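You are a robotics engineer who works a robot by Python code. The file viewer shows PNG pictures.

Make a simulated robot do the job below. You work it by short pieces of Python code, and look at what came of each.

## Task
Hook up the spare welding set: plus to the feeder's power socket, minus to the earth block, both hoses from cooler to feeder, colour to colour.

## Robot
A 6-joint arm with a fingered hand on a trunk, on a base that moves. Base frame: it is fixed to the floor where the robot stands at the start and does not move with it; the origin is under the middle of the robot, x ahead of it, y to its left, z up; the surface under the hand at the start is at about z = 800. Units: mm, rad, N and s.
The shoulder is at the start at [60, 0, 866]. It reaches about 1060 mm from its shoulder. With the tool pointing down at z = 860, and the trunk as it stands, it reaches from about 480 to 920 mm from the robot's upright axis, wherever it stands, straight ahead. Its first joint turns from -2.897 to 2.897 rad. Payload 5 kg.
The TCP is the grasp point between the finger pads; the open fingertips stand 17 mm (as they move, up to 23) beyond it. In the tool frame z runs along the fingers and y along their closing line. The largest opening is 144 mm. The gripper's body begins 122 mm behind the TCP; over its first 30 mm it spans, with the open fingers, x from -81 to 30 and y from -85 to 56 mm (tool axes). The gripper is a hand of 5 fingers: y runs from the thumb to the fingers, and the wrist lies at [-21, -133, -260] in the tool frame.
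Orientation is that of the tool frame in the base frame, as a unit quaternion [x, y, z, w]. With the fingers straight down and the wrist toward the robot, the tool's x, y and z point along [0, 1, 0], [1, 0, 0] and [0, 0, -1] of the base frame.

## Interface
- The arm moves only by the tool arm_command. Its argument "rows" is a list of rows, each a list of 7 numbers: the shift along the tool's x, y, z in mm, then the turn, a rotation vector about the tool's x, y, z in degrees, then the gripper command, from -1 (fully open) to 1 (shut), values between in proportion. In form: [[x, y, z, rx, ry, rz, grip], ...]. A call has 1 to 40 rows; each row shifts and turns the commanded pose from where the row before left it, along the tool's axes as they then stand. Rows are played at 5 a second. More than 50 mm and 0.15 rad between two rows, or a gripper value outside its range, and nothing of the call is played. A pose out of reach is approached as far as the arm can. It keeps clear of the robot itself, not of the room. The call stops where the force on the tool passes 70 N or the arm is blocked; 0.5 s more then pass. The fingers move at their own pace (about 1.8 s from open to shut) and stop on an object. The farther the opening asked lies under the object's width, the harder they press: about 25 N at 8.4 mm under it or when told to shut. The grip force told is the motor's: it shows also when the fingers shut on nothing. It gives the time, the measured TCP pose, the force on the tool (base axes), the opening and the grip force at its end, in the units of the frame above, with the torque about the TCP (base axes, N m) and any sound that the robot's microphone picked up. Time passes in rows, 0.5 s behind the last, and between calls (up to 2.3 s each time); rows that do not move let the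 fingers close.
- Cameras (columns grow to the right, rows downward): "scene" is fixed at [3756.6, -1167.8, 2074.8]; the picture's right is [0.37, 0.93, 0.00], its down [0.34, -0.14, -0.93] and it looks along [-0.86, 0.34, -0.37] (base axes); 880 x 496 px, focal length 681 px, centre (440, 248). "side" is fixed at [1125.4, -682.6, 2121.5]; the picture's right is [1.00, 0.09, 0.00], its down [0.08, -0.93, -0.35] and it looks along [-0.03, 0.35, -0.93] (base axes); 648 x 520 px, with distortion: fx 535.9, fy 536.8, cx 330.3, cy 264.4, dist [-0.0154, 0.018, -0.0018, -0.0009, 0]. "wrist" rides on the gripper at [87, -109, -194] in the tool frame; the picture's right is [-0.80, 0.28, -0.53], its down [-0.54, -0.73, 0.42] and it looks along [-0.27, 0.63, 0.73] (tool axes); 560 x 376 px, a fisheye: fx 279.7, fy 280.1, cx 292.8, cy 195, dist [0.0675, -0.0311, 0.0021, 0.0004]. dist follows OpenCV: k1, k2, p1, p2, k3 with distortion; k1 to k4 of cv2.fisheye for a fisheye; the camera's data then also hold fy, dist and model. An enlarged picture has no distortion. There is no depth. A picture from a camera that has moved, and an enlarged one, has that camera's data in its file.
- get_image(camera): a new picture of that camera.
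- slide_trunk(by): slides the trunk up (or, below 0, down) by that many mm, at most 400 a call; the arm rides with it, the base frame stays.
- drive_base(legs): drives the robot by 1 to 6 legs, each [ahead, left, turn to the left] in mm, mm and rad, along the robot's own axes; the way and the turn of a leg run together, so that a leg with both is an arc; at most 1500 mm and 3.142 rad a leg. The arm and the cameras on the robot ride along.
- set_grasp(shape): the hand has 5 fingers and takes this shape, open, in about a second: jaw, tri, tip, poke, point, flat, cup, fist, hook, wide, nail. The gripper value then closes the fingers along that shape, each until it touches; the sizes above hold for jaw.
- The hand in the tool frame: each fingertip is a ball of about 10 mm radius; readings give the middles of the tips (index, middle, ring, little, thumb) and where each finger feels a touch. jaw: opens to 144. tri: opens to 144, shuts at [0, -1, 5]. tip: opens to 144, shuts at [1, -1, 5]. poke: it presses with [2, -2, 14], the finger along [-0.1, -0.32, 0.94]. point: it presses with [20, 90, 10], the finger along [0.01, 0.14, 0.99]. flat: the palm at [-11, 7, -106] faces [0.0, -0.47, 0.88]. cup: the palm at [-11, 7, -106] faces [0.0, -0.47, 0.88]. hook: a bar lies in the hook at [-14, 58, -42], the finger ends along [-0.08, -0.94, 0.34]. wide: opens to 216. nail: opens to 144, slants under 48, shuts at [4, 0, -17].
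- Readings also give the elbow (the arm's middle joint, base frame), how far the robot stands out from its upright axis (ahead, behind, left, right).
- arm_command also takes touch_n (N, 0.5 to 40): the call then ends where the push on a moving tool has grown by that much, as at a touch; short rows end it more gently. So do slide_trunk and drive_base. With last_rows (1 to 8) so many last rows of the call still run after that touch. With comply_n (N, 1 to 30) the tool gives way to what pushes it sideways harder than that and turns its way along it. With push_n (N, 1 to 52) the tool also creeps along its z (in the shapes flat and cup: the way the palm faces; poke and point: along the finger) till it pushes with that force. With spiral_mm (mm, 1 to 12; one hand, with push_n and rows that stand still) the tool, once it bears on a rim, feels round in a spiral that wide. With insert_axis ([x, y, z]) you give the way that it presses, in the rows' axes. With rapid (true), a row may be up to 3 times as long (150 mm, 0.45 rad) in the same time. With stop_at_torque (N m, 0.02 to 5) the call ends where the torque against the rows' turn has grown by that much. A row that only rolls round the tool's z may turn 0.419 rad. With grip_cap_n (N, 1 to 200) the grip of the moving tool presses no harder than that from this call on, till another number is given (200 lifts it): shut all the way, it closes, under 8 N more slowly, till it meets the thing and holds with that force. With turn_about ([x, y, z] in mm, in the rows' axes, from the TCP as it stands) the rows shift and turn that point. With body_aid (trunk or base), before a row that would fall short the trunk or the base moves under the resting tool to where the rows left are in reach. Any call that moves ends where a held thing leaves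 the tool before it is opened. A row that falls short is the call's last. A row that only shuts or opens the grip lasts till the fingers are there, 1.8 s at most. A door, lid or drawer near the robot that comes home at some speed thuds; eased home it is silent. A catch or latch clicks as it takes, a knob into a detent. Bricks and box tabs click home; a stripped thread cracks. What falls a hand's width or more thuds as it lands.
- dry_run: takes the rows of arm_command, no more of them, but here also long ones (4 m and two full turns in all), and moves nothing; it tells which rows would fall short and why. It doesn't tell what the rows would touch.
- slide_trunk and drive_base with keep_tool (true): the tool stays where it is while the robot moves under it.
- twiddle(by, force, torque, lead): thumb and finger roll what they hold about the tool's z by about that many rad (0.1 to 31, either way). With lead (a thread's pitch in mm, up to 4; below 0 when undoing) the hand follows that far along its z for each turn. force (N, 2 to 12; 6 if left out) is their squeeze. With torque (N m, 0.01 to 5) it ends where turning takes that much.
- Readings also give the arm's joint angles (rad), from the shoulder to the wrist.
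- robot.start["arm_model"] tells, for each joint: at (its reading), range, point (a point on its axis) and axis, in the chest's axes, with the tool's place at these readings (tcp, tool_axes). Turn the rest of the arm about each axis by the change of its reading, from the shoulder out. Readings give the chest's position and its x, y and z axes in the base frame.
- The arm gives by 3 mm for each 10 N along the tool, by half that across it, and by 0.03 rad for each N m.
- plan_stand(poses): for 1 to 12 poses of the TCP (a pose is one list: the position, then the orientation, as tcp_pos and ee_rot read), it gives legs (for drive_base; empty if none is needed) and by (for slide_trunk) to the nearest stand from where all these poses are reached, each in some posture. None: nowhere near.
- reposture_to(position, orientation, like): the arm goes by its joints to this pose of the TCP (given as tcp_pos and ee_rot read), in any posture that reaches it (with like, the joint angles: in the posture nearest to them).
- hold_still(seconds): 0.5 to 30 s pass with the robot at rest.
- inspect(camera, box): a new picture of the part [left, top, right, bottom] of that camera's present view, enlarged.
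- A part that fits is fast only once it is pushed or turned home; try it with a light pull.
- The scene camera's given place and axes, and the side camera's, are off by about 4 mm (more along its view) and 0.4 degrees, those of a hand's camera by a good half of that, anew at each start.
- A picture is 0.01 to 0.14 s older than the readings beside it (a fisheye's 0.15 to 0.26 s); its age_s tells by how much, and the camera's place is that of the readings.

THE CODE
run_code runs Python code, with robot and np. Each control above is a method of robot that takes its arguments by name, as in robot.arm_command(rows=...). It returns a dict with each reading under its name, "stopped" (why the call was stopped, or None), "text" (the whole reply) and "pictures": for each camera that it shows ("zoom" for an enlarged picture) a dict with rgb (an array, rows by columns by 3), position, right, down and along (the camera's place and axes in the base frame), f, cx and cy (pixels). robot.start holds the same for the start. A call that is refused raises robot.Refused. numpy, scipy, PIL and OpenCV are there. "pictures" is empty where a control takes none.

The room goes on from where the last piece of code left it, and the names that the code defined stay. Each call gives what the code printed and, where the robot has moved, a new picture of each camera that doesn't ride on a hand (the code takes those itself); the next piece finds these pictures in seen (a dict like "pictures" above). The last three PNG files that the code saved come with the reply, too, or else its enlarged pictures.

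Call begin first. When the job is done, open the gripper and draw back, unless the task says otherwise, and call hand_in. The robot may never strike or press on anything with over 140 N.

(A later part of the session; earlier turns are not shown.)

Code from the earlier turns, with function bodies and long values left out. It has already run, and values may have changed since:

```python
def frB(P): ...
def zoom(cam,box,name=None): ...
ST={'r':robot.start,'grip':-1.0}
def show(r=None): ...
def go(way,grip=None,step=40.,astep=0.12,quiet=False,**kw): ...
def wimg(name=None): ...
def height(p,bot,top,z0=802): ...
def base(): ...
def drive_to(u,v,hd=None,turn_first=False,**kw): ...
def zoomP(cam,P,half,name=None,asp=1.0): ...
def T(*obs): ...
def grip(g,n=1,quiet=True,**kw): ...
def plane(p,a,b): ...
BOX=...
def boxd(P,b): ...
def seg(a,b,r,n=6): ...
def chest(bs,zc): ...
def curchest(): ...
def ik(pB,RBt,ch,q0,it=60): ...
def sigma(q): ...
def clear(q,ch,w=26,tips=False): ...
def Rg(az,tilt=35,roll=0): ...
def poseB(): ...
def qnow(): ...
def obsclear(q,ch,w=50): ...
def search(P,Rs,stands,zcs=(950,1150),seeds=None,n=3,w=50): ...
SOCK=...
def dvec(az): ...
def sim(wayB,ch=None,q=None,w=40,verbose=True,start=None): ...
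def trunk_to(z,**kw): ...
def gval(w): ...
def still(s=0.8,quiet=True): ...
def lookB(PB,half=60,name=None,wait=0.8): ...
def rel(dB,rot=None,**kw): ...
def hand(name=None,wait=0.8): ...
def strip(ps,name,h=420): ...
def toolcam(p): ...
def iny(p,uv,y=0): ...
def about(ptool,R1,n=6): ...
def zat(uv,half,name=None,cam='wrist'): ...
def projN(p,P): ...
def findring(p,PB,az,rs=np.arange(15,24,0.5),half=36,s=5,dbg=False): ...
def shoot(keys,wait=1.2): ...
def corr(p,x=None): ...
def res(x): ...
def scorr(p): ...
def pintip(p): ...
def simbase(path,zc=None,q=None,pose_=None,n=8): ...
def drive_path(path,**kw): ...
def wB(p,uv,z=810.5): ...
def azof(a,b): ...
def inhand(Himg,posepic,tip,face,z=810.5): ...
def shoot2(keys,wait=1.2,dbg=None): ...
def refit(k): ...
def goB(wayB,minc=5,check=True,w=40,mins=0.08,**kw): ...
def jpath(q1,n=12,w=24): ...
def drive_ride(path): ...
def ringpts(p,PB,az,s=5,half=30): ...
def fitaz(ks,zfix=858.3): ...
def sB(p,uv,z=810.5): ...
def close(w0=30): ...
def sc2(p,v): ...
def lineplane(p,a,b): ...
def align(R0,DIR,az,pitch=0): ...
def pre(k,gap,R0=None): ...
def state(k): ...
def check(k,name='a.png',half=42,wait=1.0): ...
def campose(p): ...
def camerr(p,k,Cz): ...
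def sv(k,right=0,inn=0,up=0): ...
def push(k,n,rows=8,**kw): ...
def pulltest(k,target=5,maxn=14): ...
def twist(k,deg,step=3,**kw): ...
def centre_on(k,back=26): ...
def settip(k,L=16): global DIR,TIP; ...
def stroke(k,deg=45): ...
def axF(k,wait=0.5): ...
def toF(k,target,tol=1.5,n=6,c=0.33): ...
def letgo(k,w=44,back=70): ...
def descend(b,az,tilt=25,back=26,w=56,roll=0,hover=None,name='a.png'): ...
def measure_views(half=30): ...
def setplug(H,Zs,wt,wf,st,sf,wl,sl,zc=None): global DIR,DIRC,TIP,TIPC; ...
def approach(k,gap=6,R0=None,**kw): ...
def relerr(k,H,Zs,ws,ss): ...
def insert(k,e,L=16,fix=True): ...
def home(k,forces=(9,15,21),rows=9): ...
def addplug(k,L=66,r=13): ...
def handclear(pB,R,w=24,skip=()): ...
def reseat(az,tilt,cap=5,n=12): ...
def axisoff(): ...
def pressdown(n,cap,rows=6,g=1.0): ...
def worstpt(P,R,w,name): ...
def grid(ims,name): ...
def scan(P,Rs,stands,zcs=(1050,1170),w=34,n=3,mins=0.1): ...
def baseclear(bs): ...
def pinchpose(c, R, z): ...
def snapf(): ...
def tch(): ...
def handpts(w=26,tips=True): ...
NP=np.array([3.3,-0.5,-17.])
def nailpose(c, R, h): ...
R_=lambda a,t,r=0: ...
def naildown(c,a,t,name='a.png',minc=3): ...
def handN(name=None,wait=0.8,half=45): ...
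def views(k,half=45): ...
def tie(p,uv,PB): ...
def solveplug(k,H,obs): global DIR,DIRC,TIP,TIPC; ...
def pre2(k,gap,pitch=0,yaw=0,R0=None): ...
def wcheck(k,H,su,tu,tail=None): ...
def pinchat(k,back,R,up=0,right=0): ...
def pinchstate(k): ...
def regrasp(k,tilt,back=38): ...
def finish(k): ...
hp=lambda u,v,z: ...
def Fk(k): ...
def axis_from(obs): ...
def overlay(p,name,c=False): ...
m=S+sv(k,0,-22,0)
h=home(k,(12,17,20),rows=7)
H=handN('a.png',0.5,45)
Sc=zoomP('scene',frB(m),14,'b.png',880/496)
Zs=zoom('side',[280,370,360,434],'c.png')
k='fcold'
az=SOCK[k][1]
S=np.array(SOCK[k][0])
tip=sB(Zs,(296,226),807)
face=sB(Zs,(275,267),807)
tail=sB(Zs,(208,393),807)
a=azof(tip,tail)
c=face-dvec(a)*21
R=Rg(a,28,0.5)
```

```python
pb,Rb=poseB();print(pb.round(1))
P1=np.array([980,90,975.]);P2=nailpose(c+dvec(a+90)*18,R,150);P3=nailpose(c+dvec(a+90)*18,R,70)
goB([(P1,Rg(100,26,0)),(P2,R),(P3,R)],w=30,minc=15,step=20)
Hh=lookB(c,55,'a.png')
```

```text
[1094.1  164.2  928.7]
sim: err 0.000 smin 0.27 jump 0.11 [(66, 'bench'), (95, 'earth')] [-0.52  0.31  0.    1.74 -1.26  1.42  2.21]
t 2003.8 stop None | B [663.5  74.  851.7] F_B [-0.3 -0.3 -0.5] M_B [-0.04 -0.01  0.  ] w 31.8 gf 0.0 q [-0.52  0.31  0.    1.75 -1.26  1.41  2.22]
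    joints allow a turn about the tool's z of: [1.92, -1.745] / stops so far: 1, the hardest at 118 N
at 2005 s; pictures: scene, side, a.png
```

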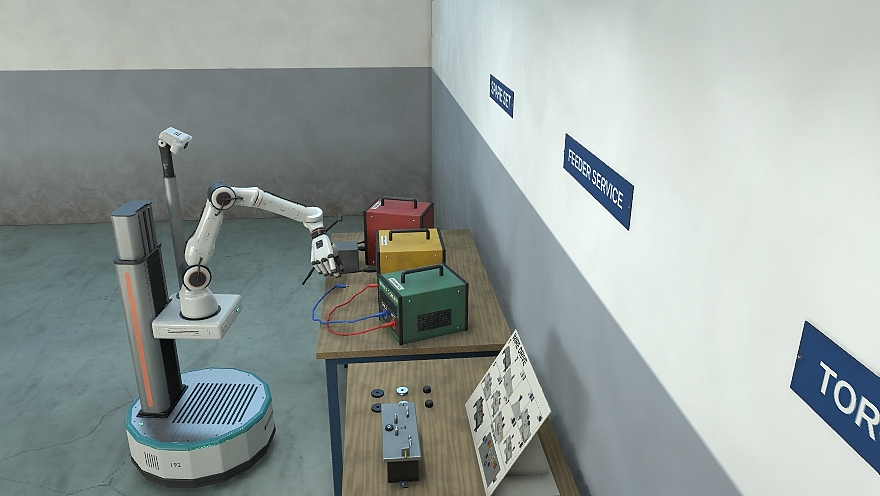

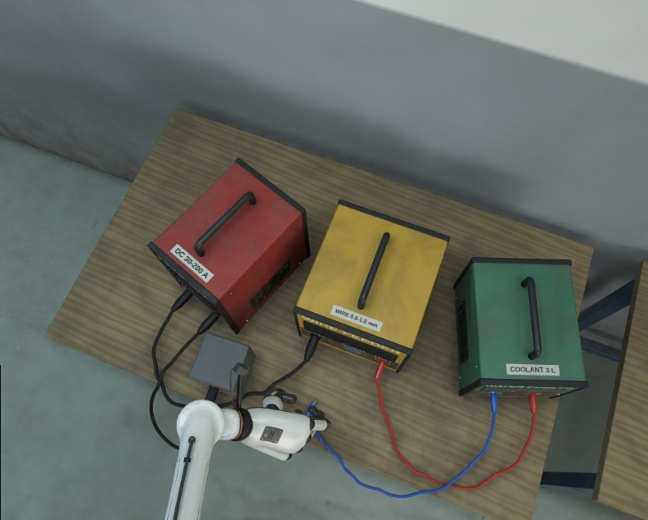

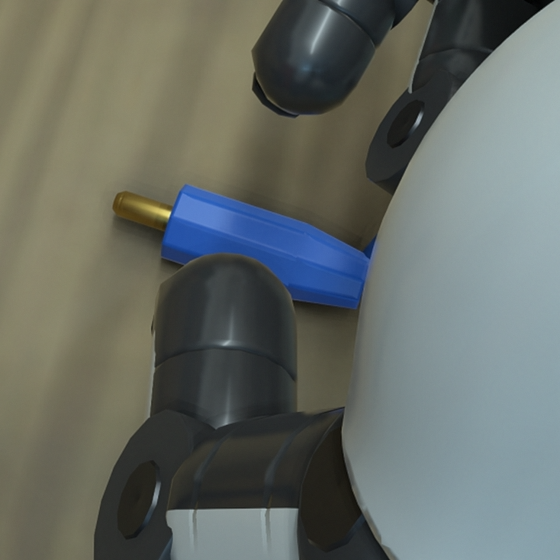

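```python
t2=wB(Hh,(115,203),807);f2=wB(Hh,(173,222),807);l2=wB(Hh,(362,280),807)
print(t2.round(1),f2.round(1),l2.round(1),azof(t2,l2),np.linalg.norm(t2-l2))
a=(azof(t2,l2)+83.0)/2;c=f2-dvec(a)*21;print(a,c)
p=naildown(c,a,28)
```

```text
[681.9 100.  807. ] [680.3  87.  807. ] [675.9  45.7 807. ] 83.68555746728077 54.66409844814278
83.34277873364039 [677.828  66.144 807.   ]
sim: err 0.000 smin 0.37 jump 0.08 [(20, 'bench'), (70, 'earth')] [-0.49  0.34  0.    1.82 -1.27  1.3   2.33]
t 2007.8 stop None | B [677.3  69.6 804.6] F_B [-0.5  0.4  0.3] M_B [-0.03 -0.01 -0.01] w 31.8 gf 0.1 q [-0.49  0.34  0.    1.83 -1.26  1.3   2.33]
    joints allow a turn about the tool's z of: [1.92, -1.571] / stops so far: 1, the hardest at 118 N
t 2011.4 stop stopped in row 4: the held thing left the tool; the commanded pose is now the measured one | B [679.9  71.8 795.7] F_B [-0.3  0.1  5.8] M_B [-0.05 -0.03  0.02] w 26.4 gf 0.1 q [-0.49  0.35  0.    1.83 -1.27  1.28  2.35]
    mean force: [-0.16, -0.31, 1.23] / touch: [[-2.6, 17.1, -6.6], -, -, -, [-2.0, -18.7, -6.3]] / joints allow a turn about the tool's z of: [1.92, -1.571] / stops so far: 1, the hardest at 118 N / stopped in row 4: the held thing left the tool; the commanded pose is now the measured one
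    tips [3.3, 24.7, -16.5] [3.0, -25.7, -18.0]
   gf 0.1 w 26.4 tips [3.3, 24.7, -16.5] [3.0, -25.7, -18.0] ['touch: [[-2.6, 17.1, -6.6], -, -, -, [-2.0, -18.7, -6.3]]']
ball height 13.746466549468323
at 2012 s; pictures: scene, side, a.png
```

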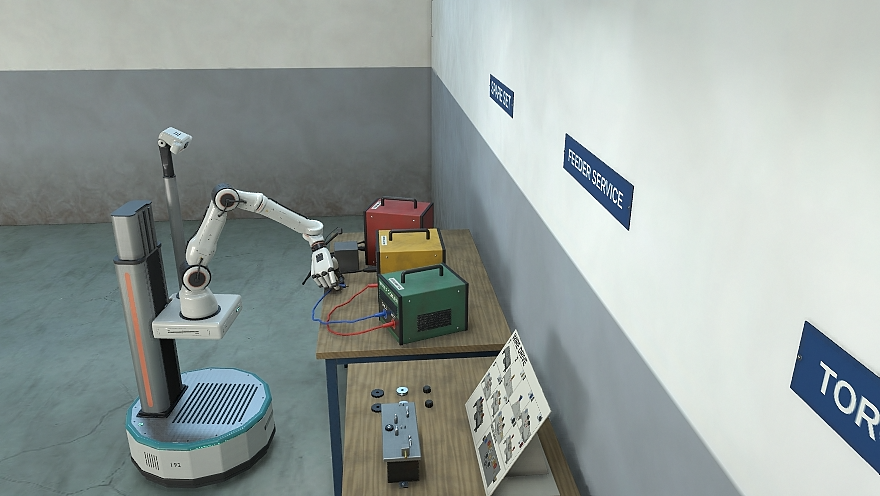

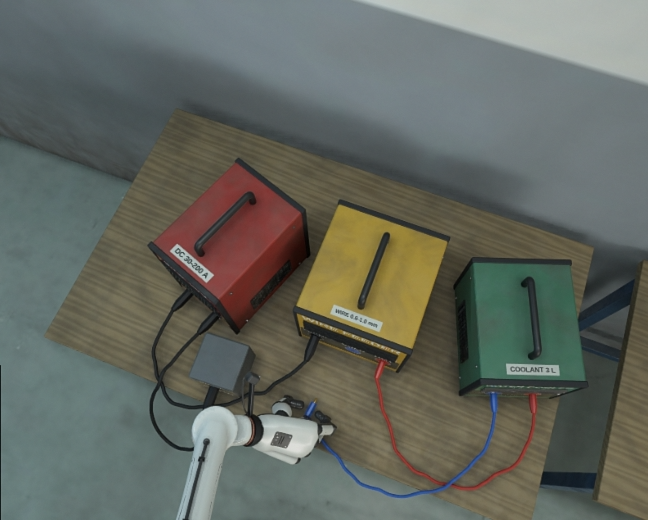

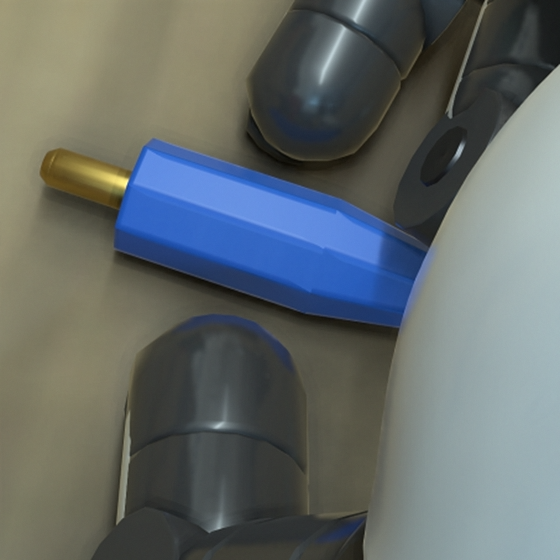

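```python
pressdown(3,5,7);tch();pressdown(3,14,3);tch()
rel([0,0,16],step=4,quiet=True);tch();print(ST['r']['stopped'],ST['r']['force'])
H=handN('a.png',0.8,50)
pb,Rb=poseB();Sc=zoomP('scene',frB(pb+Rb@NP),16,'b.png',880/496)
```

```text
t 2014.1 stop None | B [679.4  70.4 794.3] F_B [-0.3  0.2  3.1] M_B [-0.02  0.01  0.  ] w 10.4 gf 3.8 q [-0.49  0.36  0.    1.83 -1.27  1.28  2.35]
    mean force: [-0.11, 0.04, 2.66] / touch: [[2.4, 6.5, -15.2], -, -, -, [0.7, -11.5, -12.6]] / joints allow a turn about the tool's z of: [1.92, -1.571] / stops so far: 1, the hardest at 118 N
    tips [4.6, 13.4, -16.1] [4.4, -19.4, -17.4]
   gf 3.8 w 10.4 tips [4.6, 13.4, -16.1] [4.4, -19.4, -17.4] ['touch: [[2.4, 6.5, -15.2], -, -, -, [0.7, -11.5, -12.6]]']
t 2014.9 stop None | B [679.1  70.2 794.1] F_B [-1.  -0.1  2.3] M_B [ 0.03  0.06 -0.01] w 8.7 gf 14.7 q [-0.49  0.36  0.    1.83 -1.27  1.28  2.35]
    mean force: [-0.68, 0.09, 2.64] / touch: [[5.0, 4.8, -15.6], -, -, -, [2.8, -8.9, -14.2]] / joints allow a turn about the tool's z of: [1.92, -1.571] / stops so far: 1, the hardest at 118 N
    tips [4.6, 13.4, -16.1] [4.6, -17.3, -17.4]
   gf 14.7 w 8.7 tips [4.6, 13.4, -16.1] [4.6, -17.3, -17.4] ['touch: [[5.0, 4.8, -15.6], -, -, -, [2.8, -8.9, -14.2]]']
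   gf 6.3 w 8.7 tips [4.6, 13.4, -16.1] [2.6, -17.9, -16.8] ['touch: [[3.9, 5.1, -15.5], -, -, -, [3.3, -9.4, -14.9]]']
None [-0.5, 0.0, 0.0]
at 2017 s; pictures: scene, side, a.png, b.png
```

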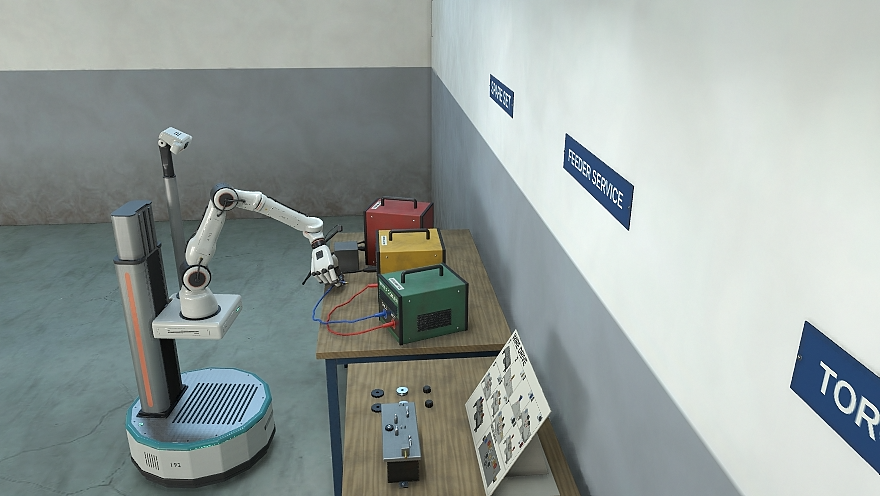

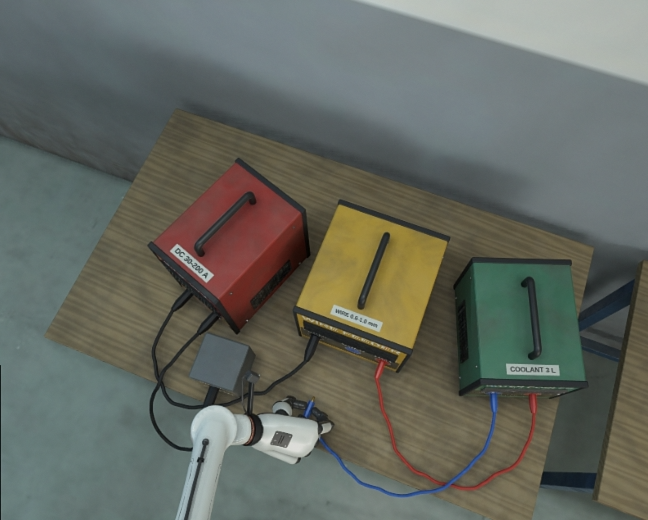

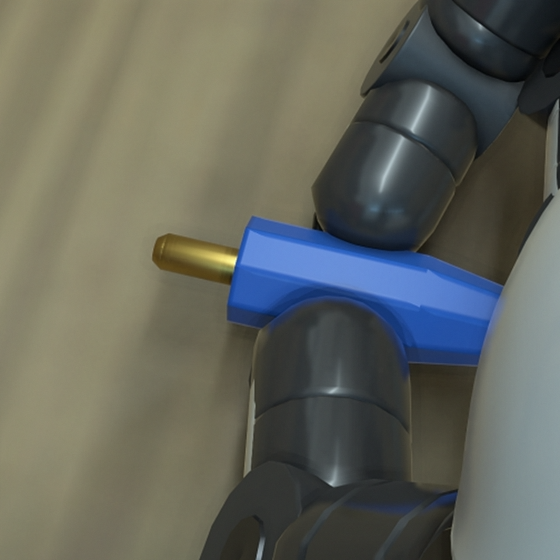

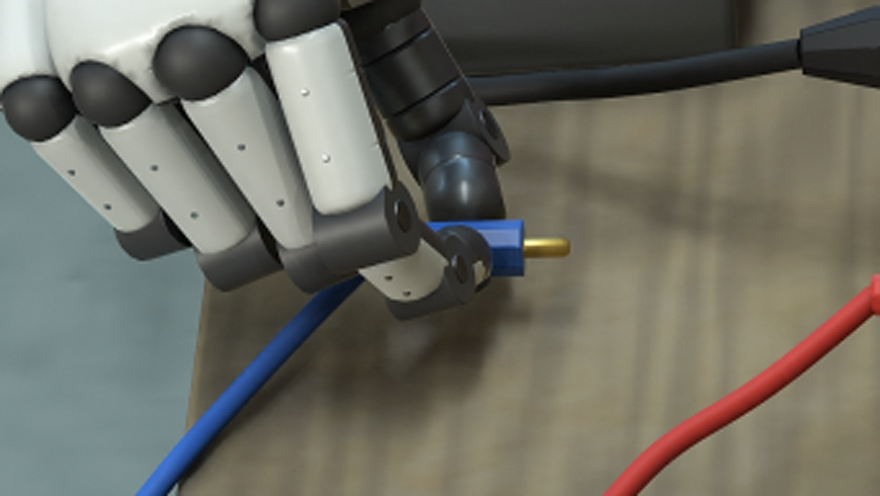

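```python
grip(1,2,grip_cap_n=14);tch()
R2=Rg(az,30);pb,Rb=poseB()
goB([(pb+[10,15,35],Rb),(pinchat(k,68,R2,2),R2)],w=10,step=8,minc=10);tch()
H,Sc,Zs=views(k,60);pinchstate(k)
```

```text
gf 6.3 w 8.7 tips [4.6, 13.4, -16.1] [2.6, -17.9, -16.8] ['touch: [[4.3, 4.7, -15.6], -, -, -, [2.7, -9.6, -15.2]]']
sim: err 0.000 smin 0.33 jump 0.07 [(31, 'p_fhot'), (82, 'earth')] [-0.34  0.43  0.    1.6  -1.25  1.16  2.14]
t 2021.8 stop None | B [726.9 165.8 842.9] F_B [-0.8 -0.6 -1. ] M_B [ 0.04 -0.02  0.01] w 8.7 gf 6.1 q [-0.34  0.43  0.    1.61 -1.25  1.15  2.14]
    touch: [[3.7, 4.9, -16.3], -, -, -, [3.1, -9.2, -15.1]] / joints allow a turn about the tool's z of: [2.269, -1.222] / stops so far: 1, the hardest at 118 N
   gf 6.1 w 8.7 tips [4.6, 13.4, -16.1] [2.6, -17.9, -16.8] ['touch: [[3.7, 4.9, -16.3], -, -, -, [3.1, -9.2, -15.1]]']
   pinch right/in/up [  0.8 -68.6   1.3]
at 2023 s; pictures: scene, side, a.png, b.png, c.png
```

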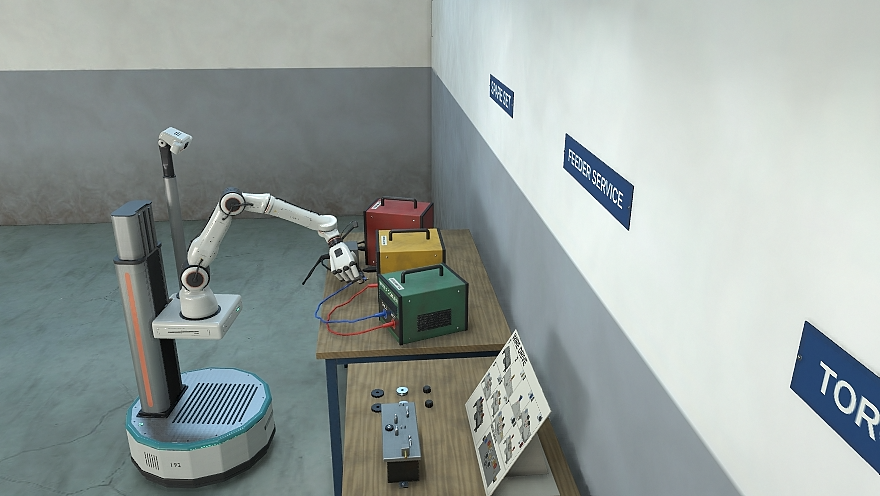

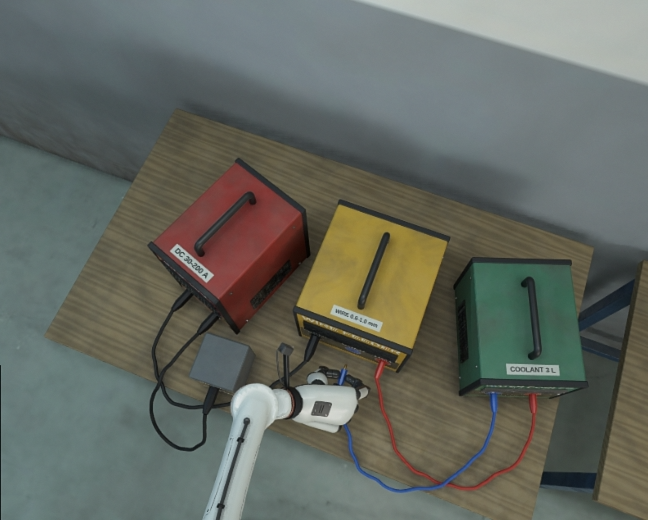

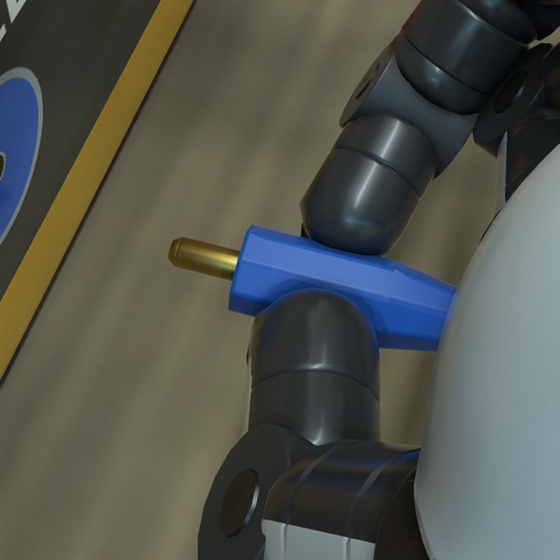

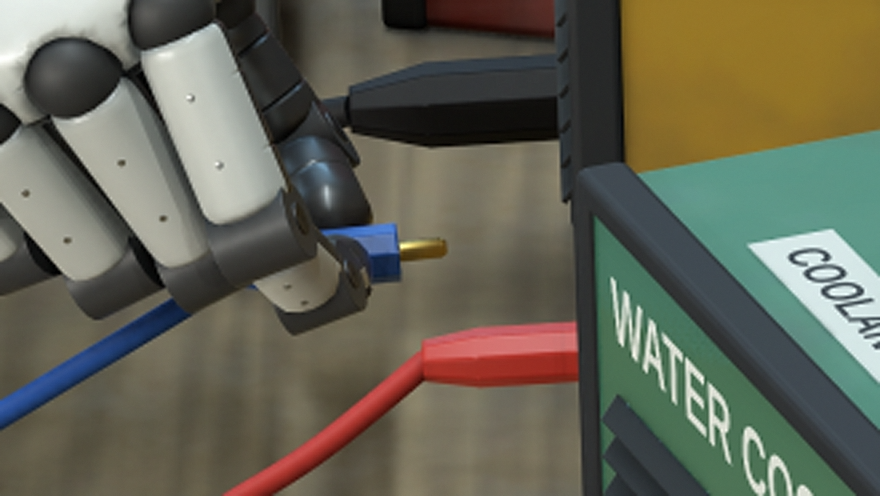

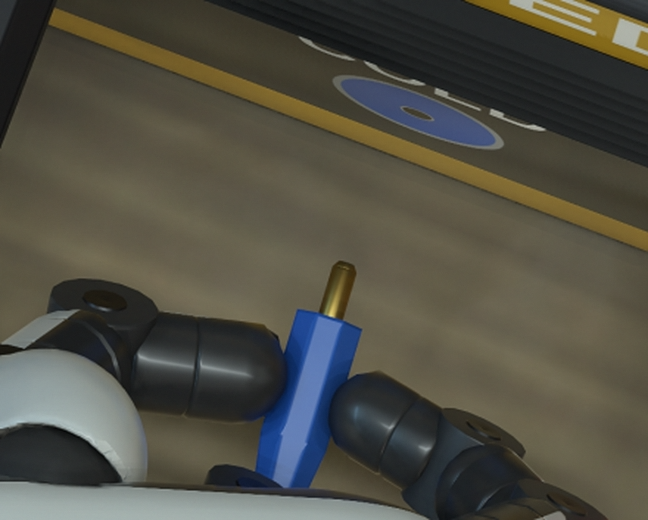

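```python
er=solveplug(k,H,[(H,None,(171,251),((171,251),(390,303))),(Zs,(417,114),(345,263),((345,263),(293,450))),(Sc,None,None,((447,247),(372,253)))])
grip(1,3,grip_cap_n=16);tch()
P,R3=pre2(k,22,0.5);print(P.round(1),'tilt',np.degrees(np.arcsin(R3[:,2]@dvec(az))).round(1),'az',azof(R3[:,0],0*R3[:,0]),handclear(P,R3,10,skip=('bench',)))
P9,_=pre2(k,-7,0.5);print(handclear(P9,R3,10,skip=('bench',)))
```

```text
shift 8.7
 tip right/in/up [ -3.7 -35.9  -3.2] res [0.0, 0.0] yaw 4.1 pitch 0.7 lineres [ 0.4 -0.5  0.2]
 TIP [29.2 -5.1  3.3] DIR [ 0.867 -0.079  0.492] t 29.6
   gf 6.8 w 7.5 tips [5.4, 13.7, -15.3] [4.6, -18.8, -18.2] ['touch: [[3.9, 5.5, -15.2], -, -, -, [3.2, -9.4, -15.1]]']
[728.7 179.2 846.1] tilt 30.0 az 85.70539012183356 [(23, 'p_fhot'), (32, 'p_power'), (34, 'yel')]
[(5, 'yel'), (16, 'p_fhot'), (32, 'p_power')]
at 2024 s; pictures: scene, side
```

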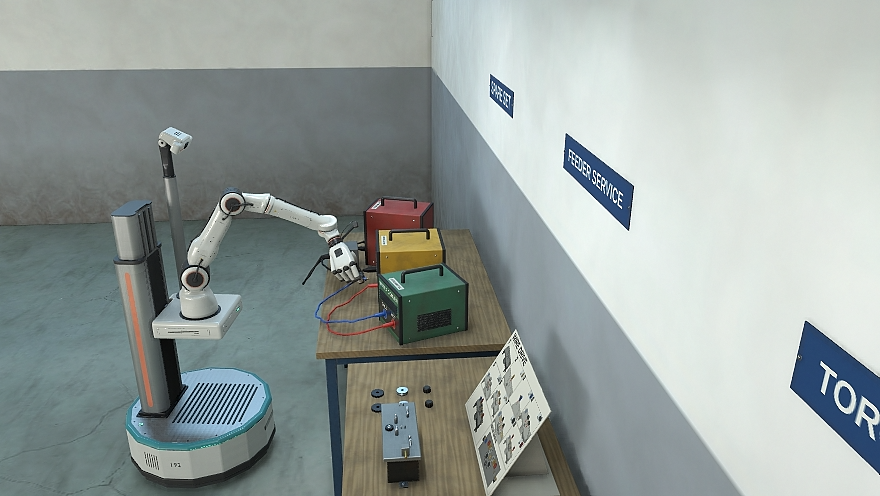

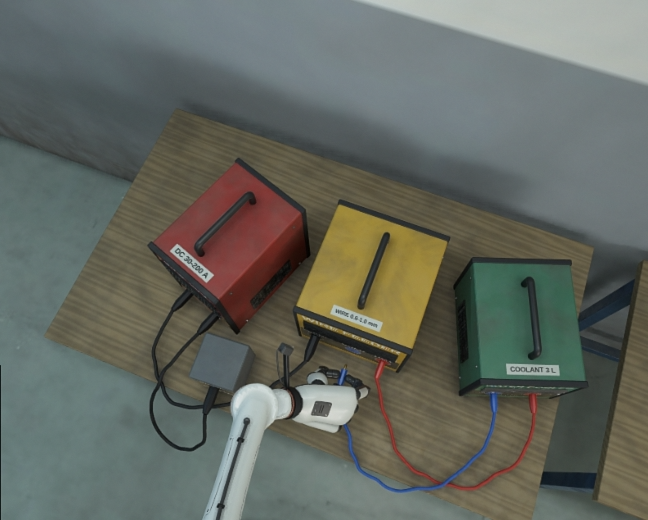

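```python
Hp=handpts(10,False);W=Hp[:,:3]@R3.T+P9;dd=boxd(W,BOX['yel'])-Hp[:,3];i=np.argsort(dd)[:4];print(Hp[i].round(0),dd[i].round(1));print(BOX['yel'])
P,R3=pre2(k,14,0.5)
goB([(P,R3)],w=10,step=3,astep=0.03,touch_n=3,quiet=True);tch();state(k)
H,Sc,Zs=views(k,55)
```

```text
[[  87. -109. -194.   22.]
 [   3.  -39.  -32.   14.]
 [   4.   35.  -29.   12.]
 [   3.  -45.  -55.   14.]] [ 5.2 10.2 15.6 21.2]
((715, 358), 0.3, 131, 136, 798.5, 1066)
   gf 7.3 w 7.5 tips [5.4, 13.7, -15.3] [4.9, -18.4, -17.3] ['touch: [[3.9, 5.8, -15.2], -, -, -, [4.2, -9.3, -15.0]]']
   tip right/in/up [ -1.4 -15.3   0.3] F [ 0.6  0.7 -0.3]
at 2027 s; pictures: scene, side, a.png, b.png, c.png
```

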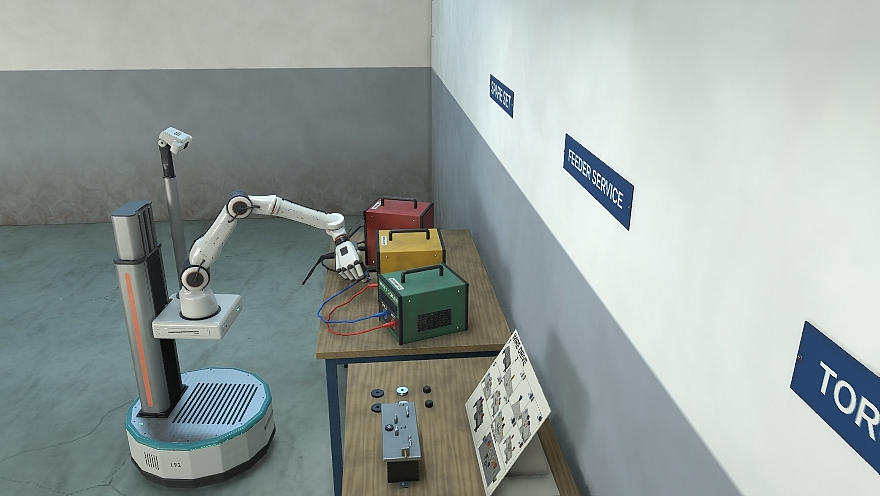

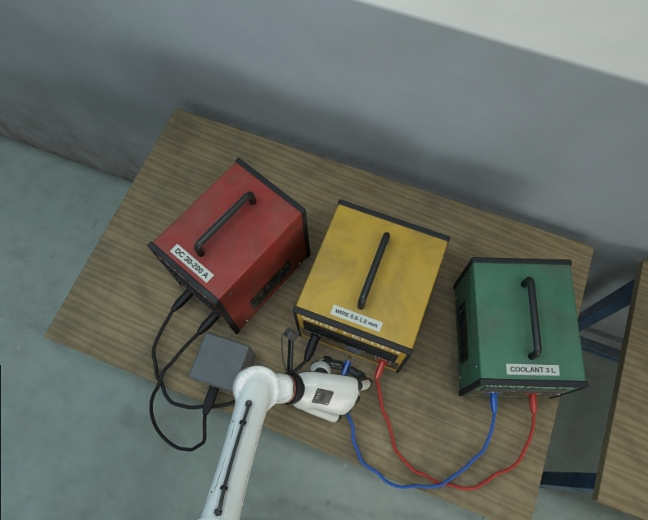

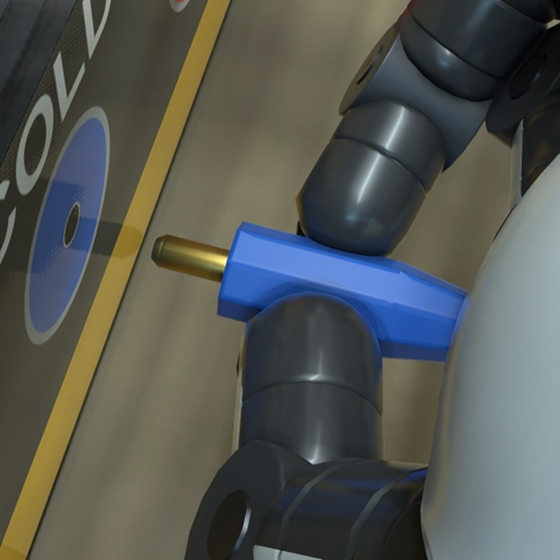

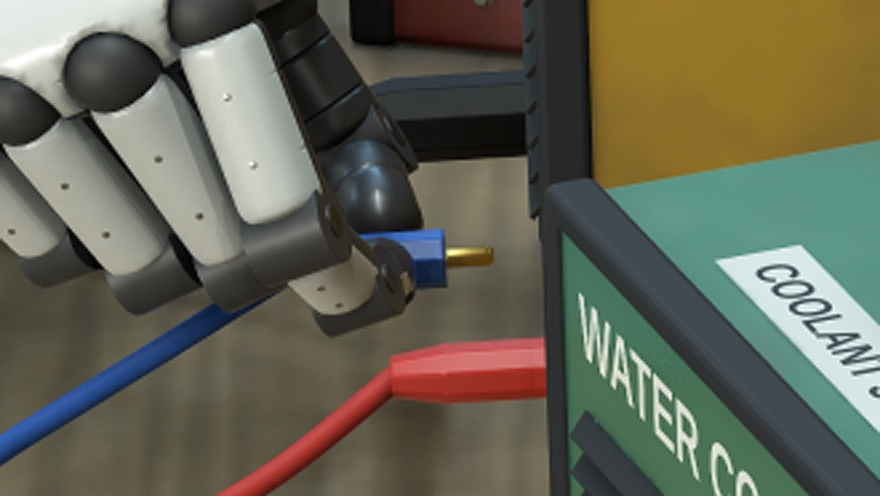

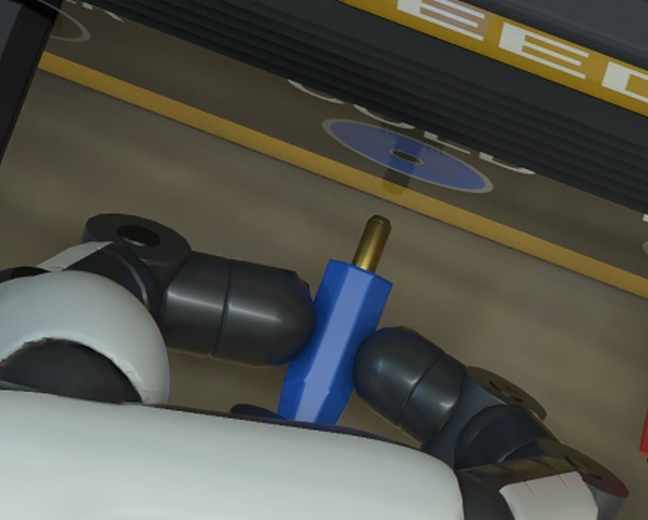

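```python
er=solveplug(k,H,[(H,(72,225),(155,249),((155,249),(392,308))),(Zs,(407,157),(380,217),((380,217),(315,390))),(Sc,None,None,((494,256),(418,260)))])
P,R3=pre2(k,3.5,0.5);print('tilt',np.degrees(np.arcsin(R3[:,2]@dvec(az))).round(1),handclear(P,R3,10,skip=('bench',)))
goB([(P,R3)],w=10,step=2,astep=0.03,touch_n=3,quiet=True);tch();state(k)
H,Sc,Zs=views(k,45)
```

```text
shift 0.2  shift 8.8
 tip right/in/up [ -1.  -14.7   0.2] res [0.1, 0.1] yaw -0.6 pitch 0.9 lineres [ 0.1 -0.1  0.1]
 TIP [29.6 -4.8  3.7] DIR [ 0.873 -0.065  0.483] t 29.0
tilt 29.4 [(15, 'yel'), (18, 'p_fhot'), (32, 'p_power')]
   gf 6.7 w 7.5 tips [5.4, 13.7, -15.3] [4.9, -18.4, -17.3] ['touch: [[3.8, 5.6, -15.3], -, -, -, [4.3, -9.2, -15.1]]']
   tip right/in/up [ 0.5 -3.9  0.8] F [-0.9  0.1  0.1]
at 2029 s; pictures: scene, side, a.png, b.png, c.png
```

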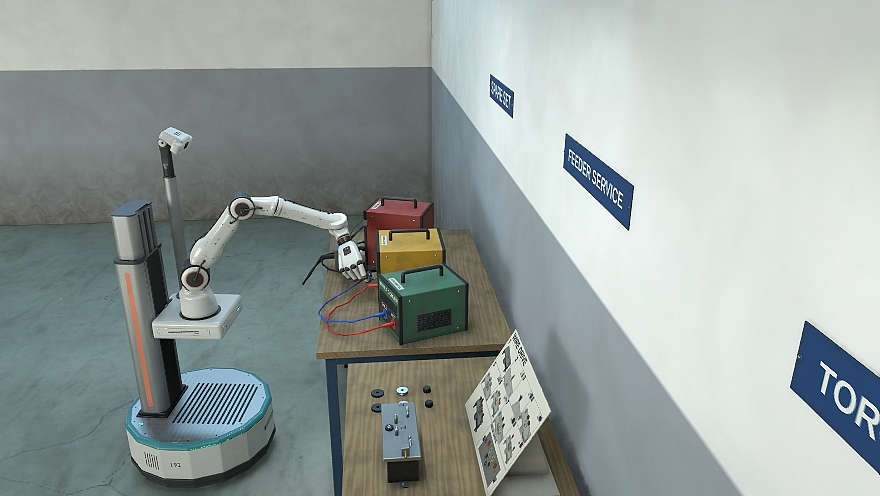

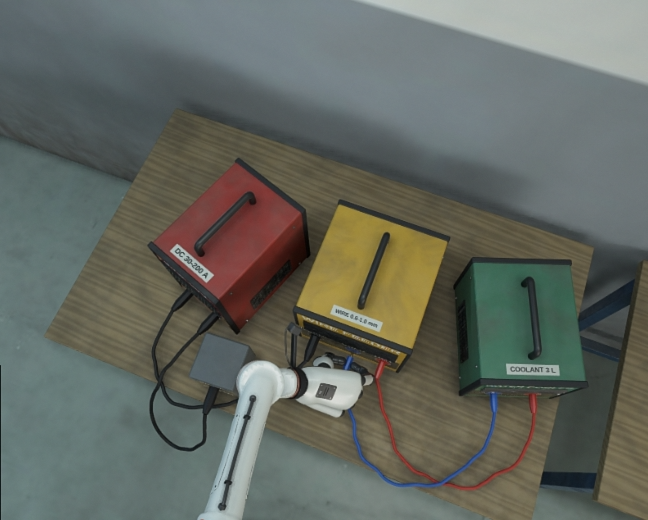

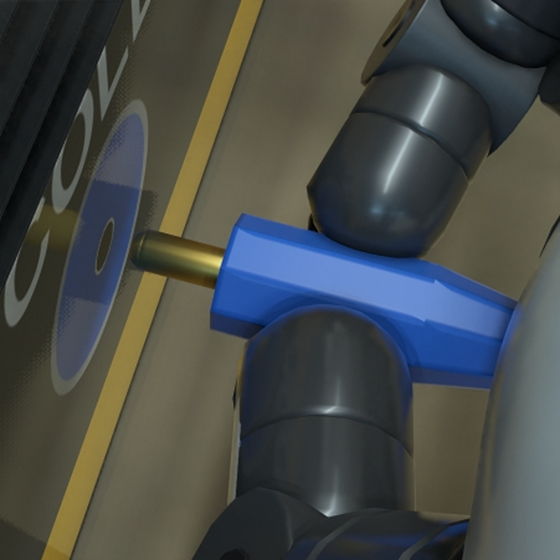

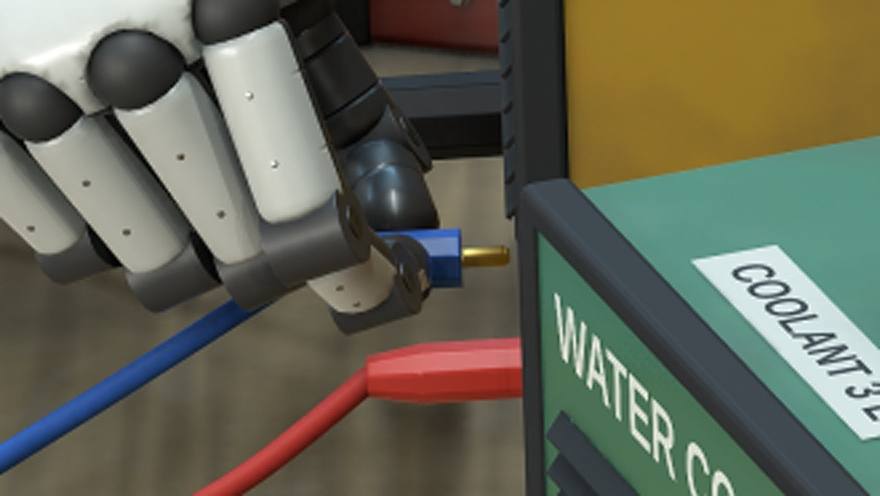

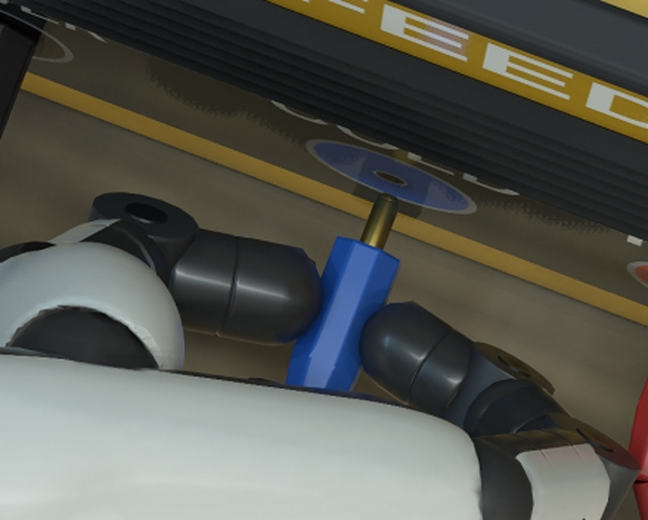

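```python
er=solveplug(k,H,[(H,(104,247),(134,248),((134,248),(425,322))),(Zs,(390,178),(388,196),((388,196),(322,370))),(Sc,None,None,((510,255),(433,259)))])
rel(sv(k,-er[0],0.5,-er[2]),step=1.0,quiet=True);e2=state(k)
r=rel(sv(k,-e2[0],-e2[1]+7,-e2[2]),step=1.0,touch_n=3);state(k);tch()
H,Sc,Zs=views(k,45)
```

```text
shift 1.5  shift 8.6
 tip right/in/up [ 0.9 -3.9 -0. ] res [0.0, 0.0] yaw -0.5 pitch 0.7 lineres [-0.2  0.2 -0.1]
 TIP [29.8 -4.6  3.9] DIR [ 0.876 -0.058  0.478] t 28.6
   tip right/in/up [ 1.  -2.9  0. ] F [ 0.4 -0.1  0.2]
t 2032.5 stop stopped in row 10: the force on the tool changed by as much as was asked; the commanded pose now lies on the row's line, as far along as the tool got | B [727.7 205.3 845. ] F_B [-0.1 -0.3 -0.2] M_B [ 0.05 -0.02 -0.03] w 7.7 gf 12.5 q [-0.34  0.57  0.    1.38 -1.24  1.28  2.04]
    touch: [[3.5, 4.8, -15.7], -, -, -, [2.4, -9.9, -14.2]] / joints allow a turn about the tool's z of: [1.396, -1.396] / stops so far: 1, the hardest at 118 N / stopped in row 10: the force on the tool changed by as much as was asked; the commanded pose now lies on the row's line, as far along as the tool got
   tip right/in/up [-0.7  5.  -1.7] F [-0.1 -0.3 -0.2]
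   gf 12.5 w 7.7 tips [5.7, 12.3, -16.5] [3.9, -17.9, -18.2] ['touch: [[3.5, 4.8, -15.7], -, -, -, [2.4, -9.9, -14.2]]']
at 2034 s; pictures: scene, side, a.png, b.png, c.png
```

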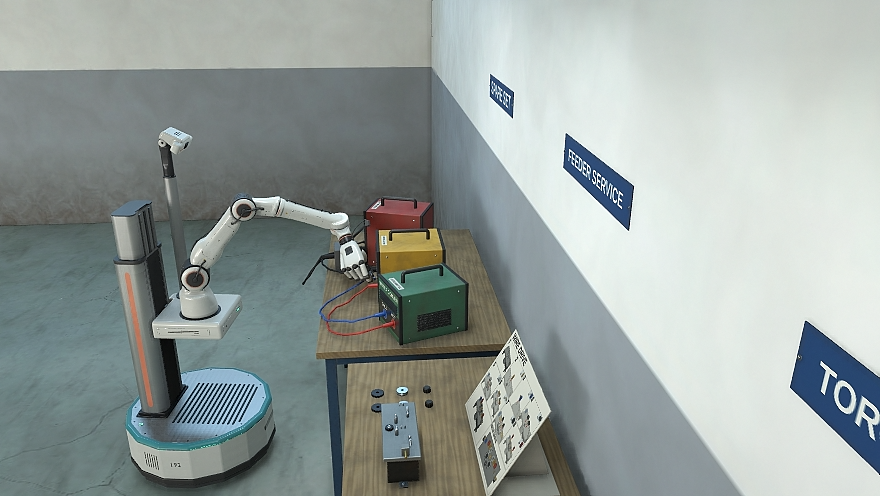

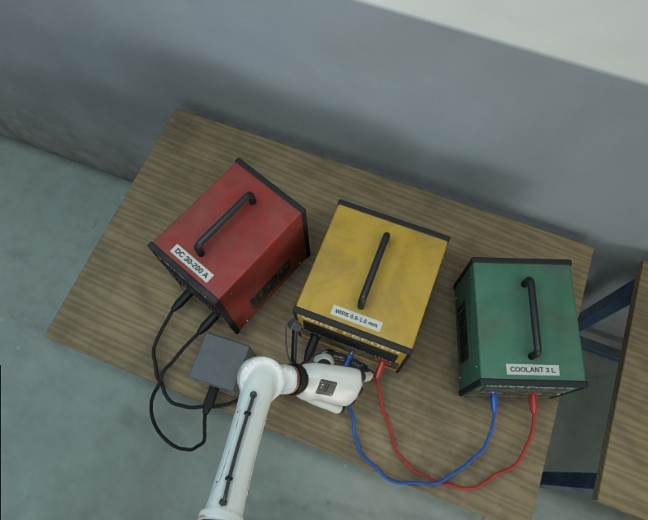

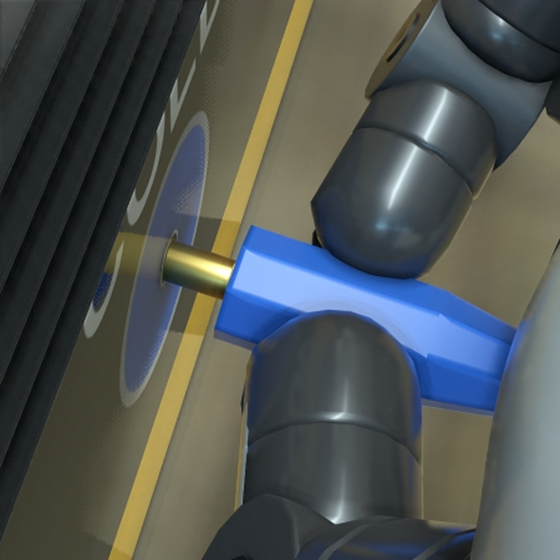

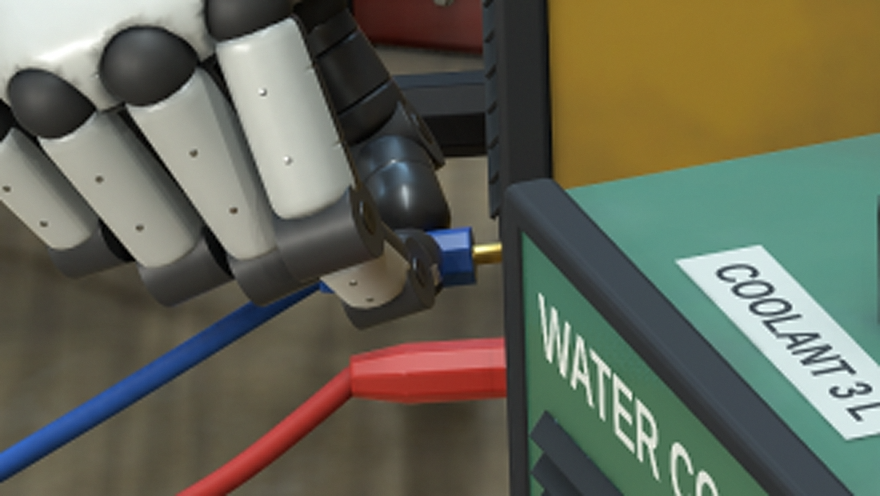

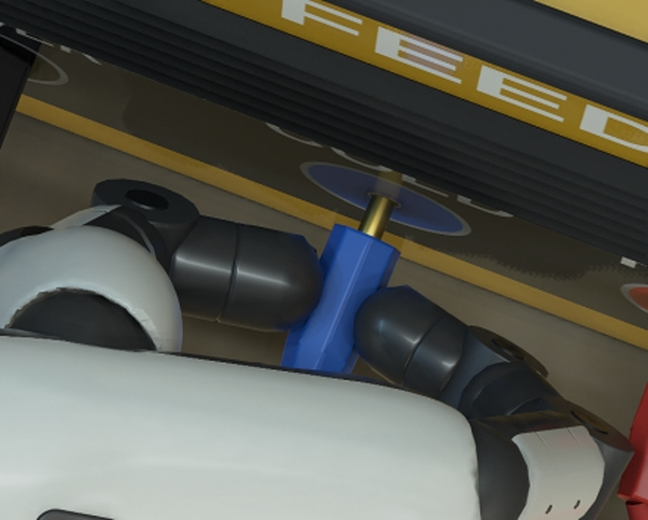

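```python
grip(1,2,grip_cap_n=20);tch()
rel(sv(k,0.3,0.3,2.0),step=1.0,quiet=True);state(k)
h=home(k,(6,10),rows=7);print(h);tch();pinchstate(k)
H=handN('a.png',0.6,45);pb,Rb=H['pose'];print(handclear(pb,Rb,10,skip=('bench',)))
cam=pb+Rb@np.array([87,-109,-194]);print('cam',cam.round(0))
Sc=zoomP('scene',frB((cam+S)/2),32,'b.png',880/496);Zs=zoom('side',[275,305,375,385],'c.png')
```

```text
gf 8.8 w 6.5 tips [5.7, 12.3, -16.5] [3.9, -17.1, -17.9] ['touch: [[4.1, 5.4, -13.7], -, -, -, [3.0, -9.1, -14.3]]']
   tip right/in/up [-0.4  5.6  1.2] F [ 0.  -0.1 -0.6]
t 2036.6 stop None | B [727.1 207.3 848.6] F_B [ 0.6 -4.1 -1.4] M_B [-0.02  0.   -0.02] w 5.3 gf 20.1 q [-0.34  0.58  0.    1.36 -1.24  1.29  2.03]
    mean force: [-0.74, -3.59, -0.84] / touch: [[5.7, 4.8, -9.7], -, -, -, [6.8, -9.1, -9.2]] / joints allow a turn about the tool's z of: [1.222, -1.396] / stops so far: 1, the hardest at 118 N
   tip right/in/up [-1.3  7.1  1.7] F [ 0.6 -4.1 -1.4]
t 2038.5 stop None | B [727.1 208.7 847.7] F_B [  0.  -10.   -0.4] M_B [0.07 0.01 0.03] w 5.3 gf 20.3 q [-0.34  0.58  0.    1.36 -1.24  1.3   2.03]
    mean force: [-1.3, -7.86, -0.59] / touch: [[5.7, 4.4, -10.2], -, -, -, [7.7, -8.3, -10.1]] / joints allow a turn about the tool's z of: [1.222, -1.396] / stops so far: 1, the hardest at 118 N
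   tip right/in/up [-1.2  8.4  0.9] F [ -0.  -10.   -0.4]
False
   gf 20.3 w 5.3 tips [5.7, 12.3, -16.5] [2.1, -16.1, -18.4] ['touch: [[5.7, 4.4, -10.2], -, -, -, [7.7, -8.3, -10.1]]']
   pinch right/in/up [  0.6 -25.1   6.3]
[(2, 'yel'), (18, 'p_fhot'), (31, 'p_power')]
cam [ 617.  197. 1059.]
at 2039 s; pictures: scene, side, a.png, b.png, c.png
```

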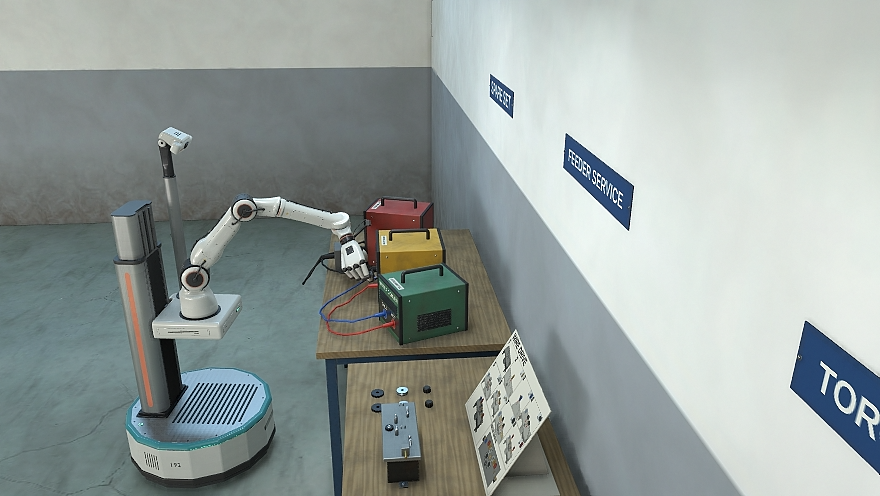

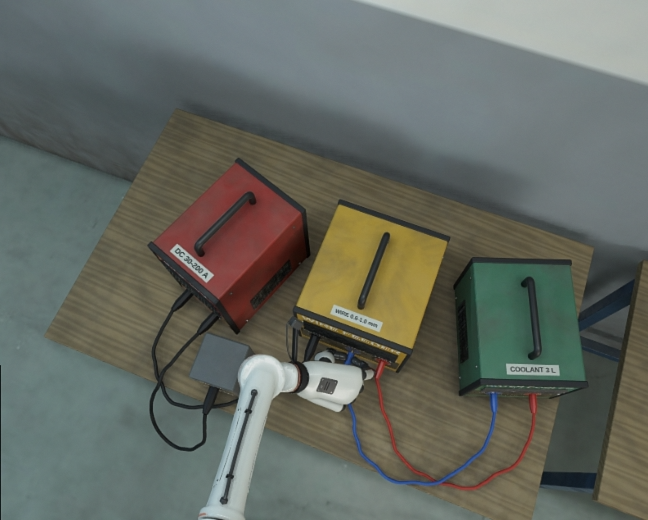

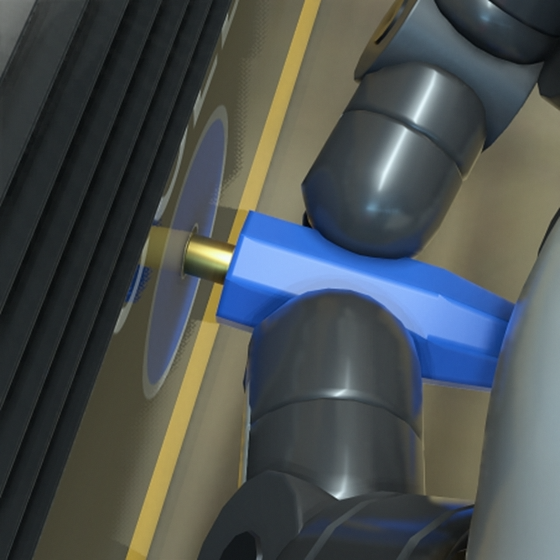

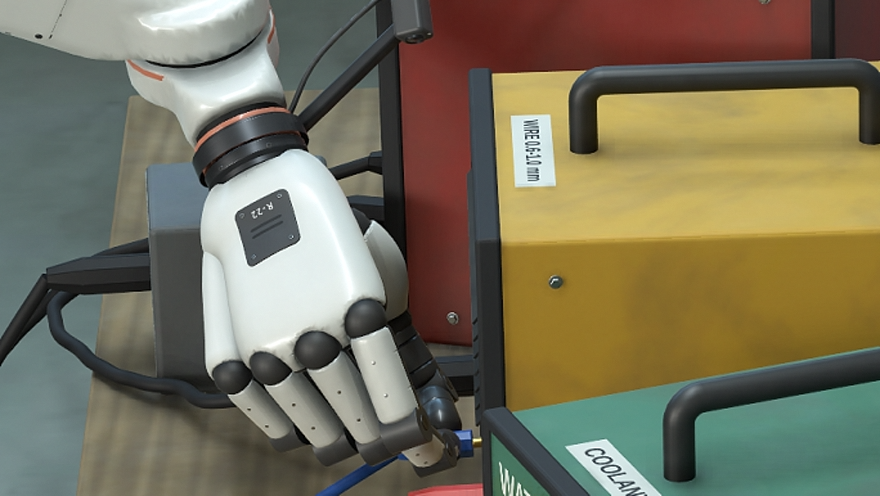

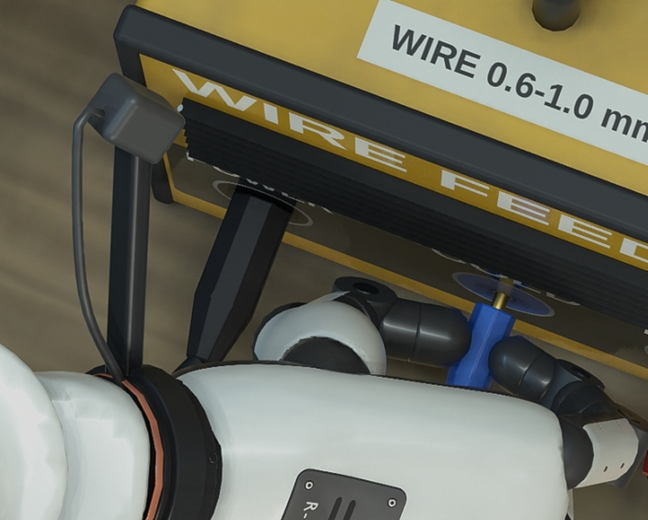

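```python
settip(k,6.5)
toF(k,0,tol=1.0);s0=state(k);toF(k,2.2,tol=0.9,n=3);F=axF(k);s1=state(k);tch();print('F',F)
toF(k,-6,tol=1.5,n=4);toF(k,-1,tol=1.0,n=3);tch();pinchstate(k)
H=handN('a.png',0.6,45)
```

```text
toF 0 [(-9.2, 6.5), (-3.5, 6.2), (-1.7, 4.7), (-0.4, 5.2)]
   tip right/in/up [0.4 5.2 1. ] F [-1.  -1.3 -3.6]
  toF 2.2 [(0.1, 5.2), (2.8, 5.5)]
   tip right/in/up [0.2 5.5 0.6] F [-1.2  3.1 -2.1]
   gf 20.4 w 6.1 tips [5.0, 11.9, -16.8] [5.3, -17.0, -18.3] ['touch: [[7.9, 4.3, -9.8], -, -, -, [7.5, -10.7, -9.6]]']
F 2.8773098169418048
  toF -6 [(3.0, 5.7), (-2.7, 5.9), (-6.7, 6.6)]
  toF -1 [(-6.9, 6.6), (-4.1, 6.6), (-0.4, 6.4)]
   gf 20.1 w 6.1 tips [5.0, 11.9, -16.8] [3.3, -16.8, -17.7] ['touch: [[6.0, 5.4, -9.9], -, -, -, [7.9, -10.0, -9.9]]']
   pinch right/in/up [ -0.2 -25.2   5.9]
at 2050 s; pictures: scene, side, a.png
```

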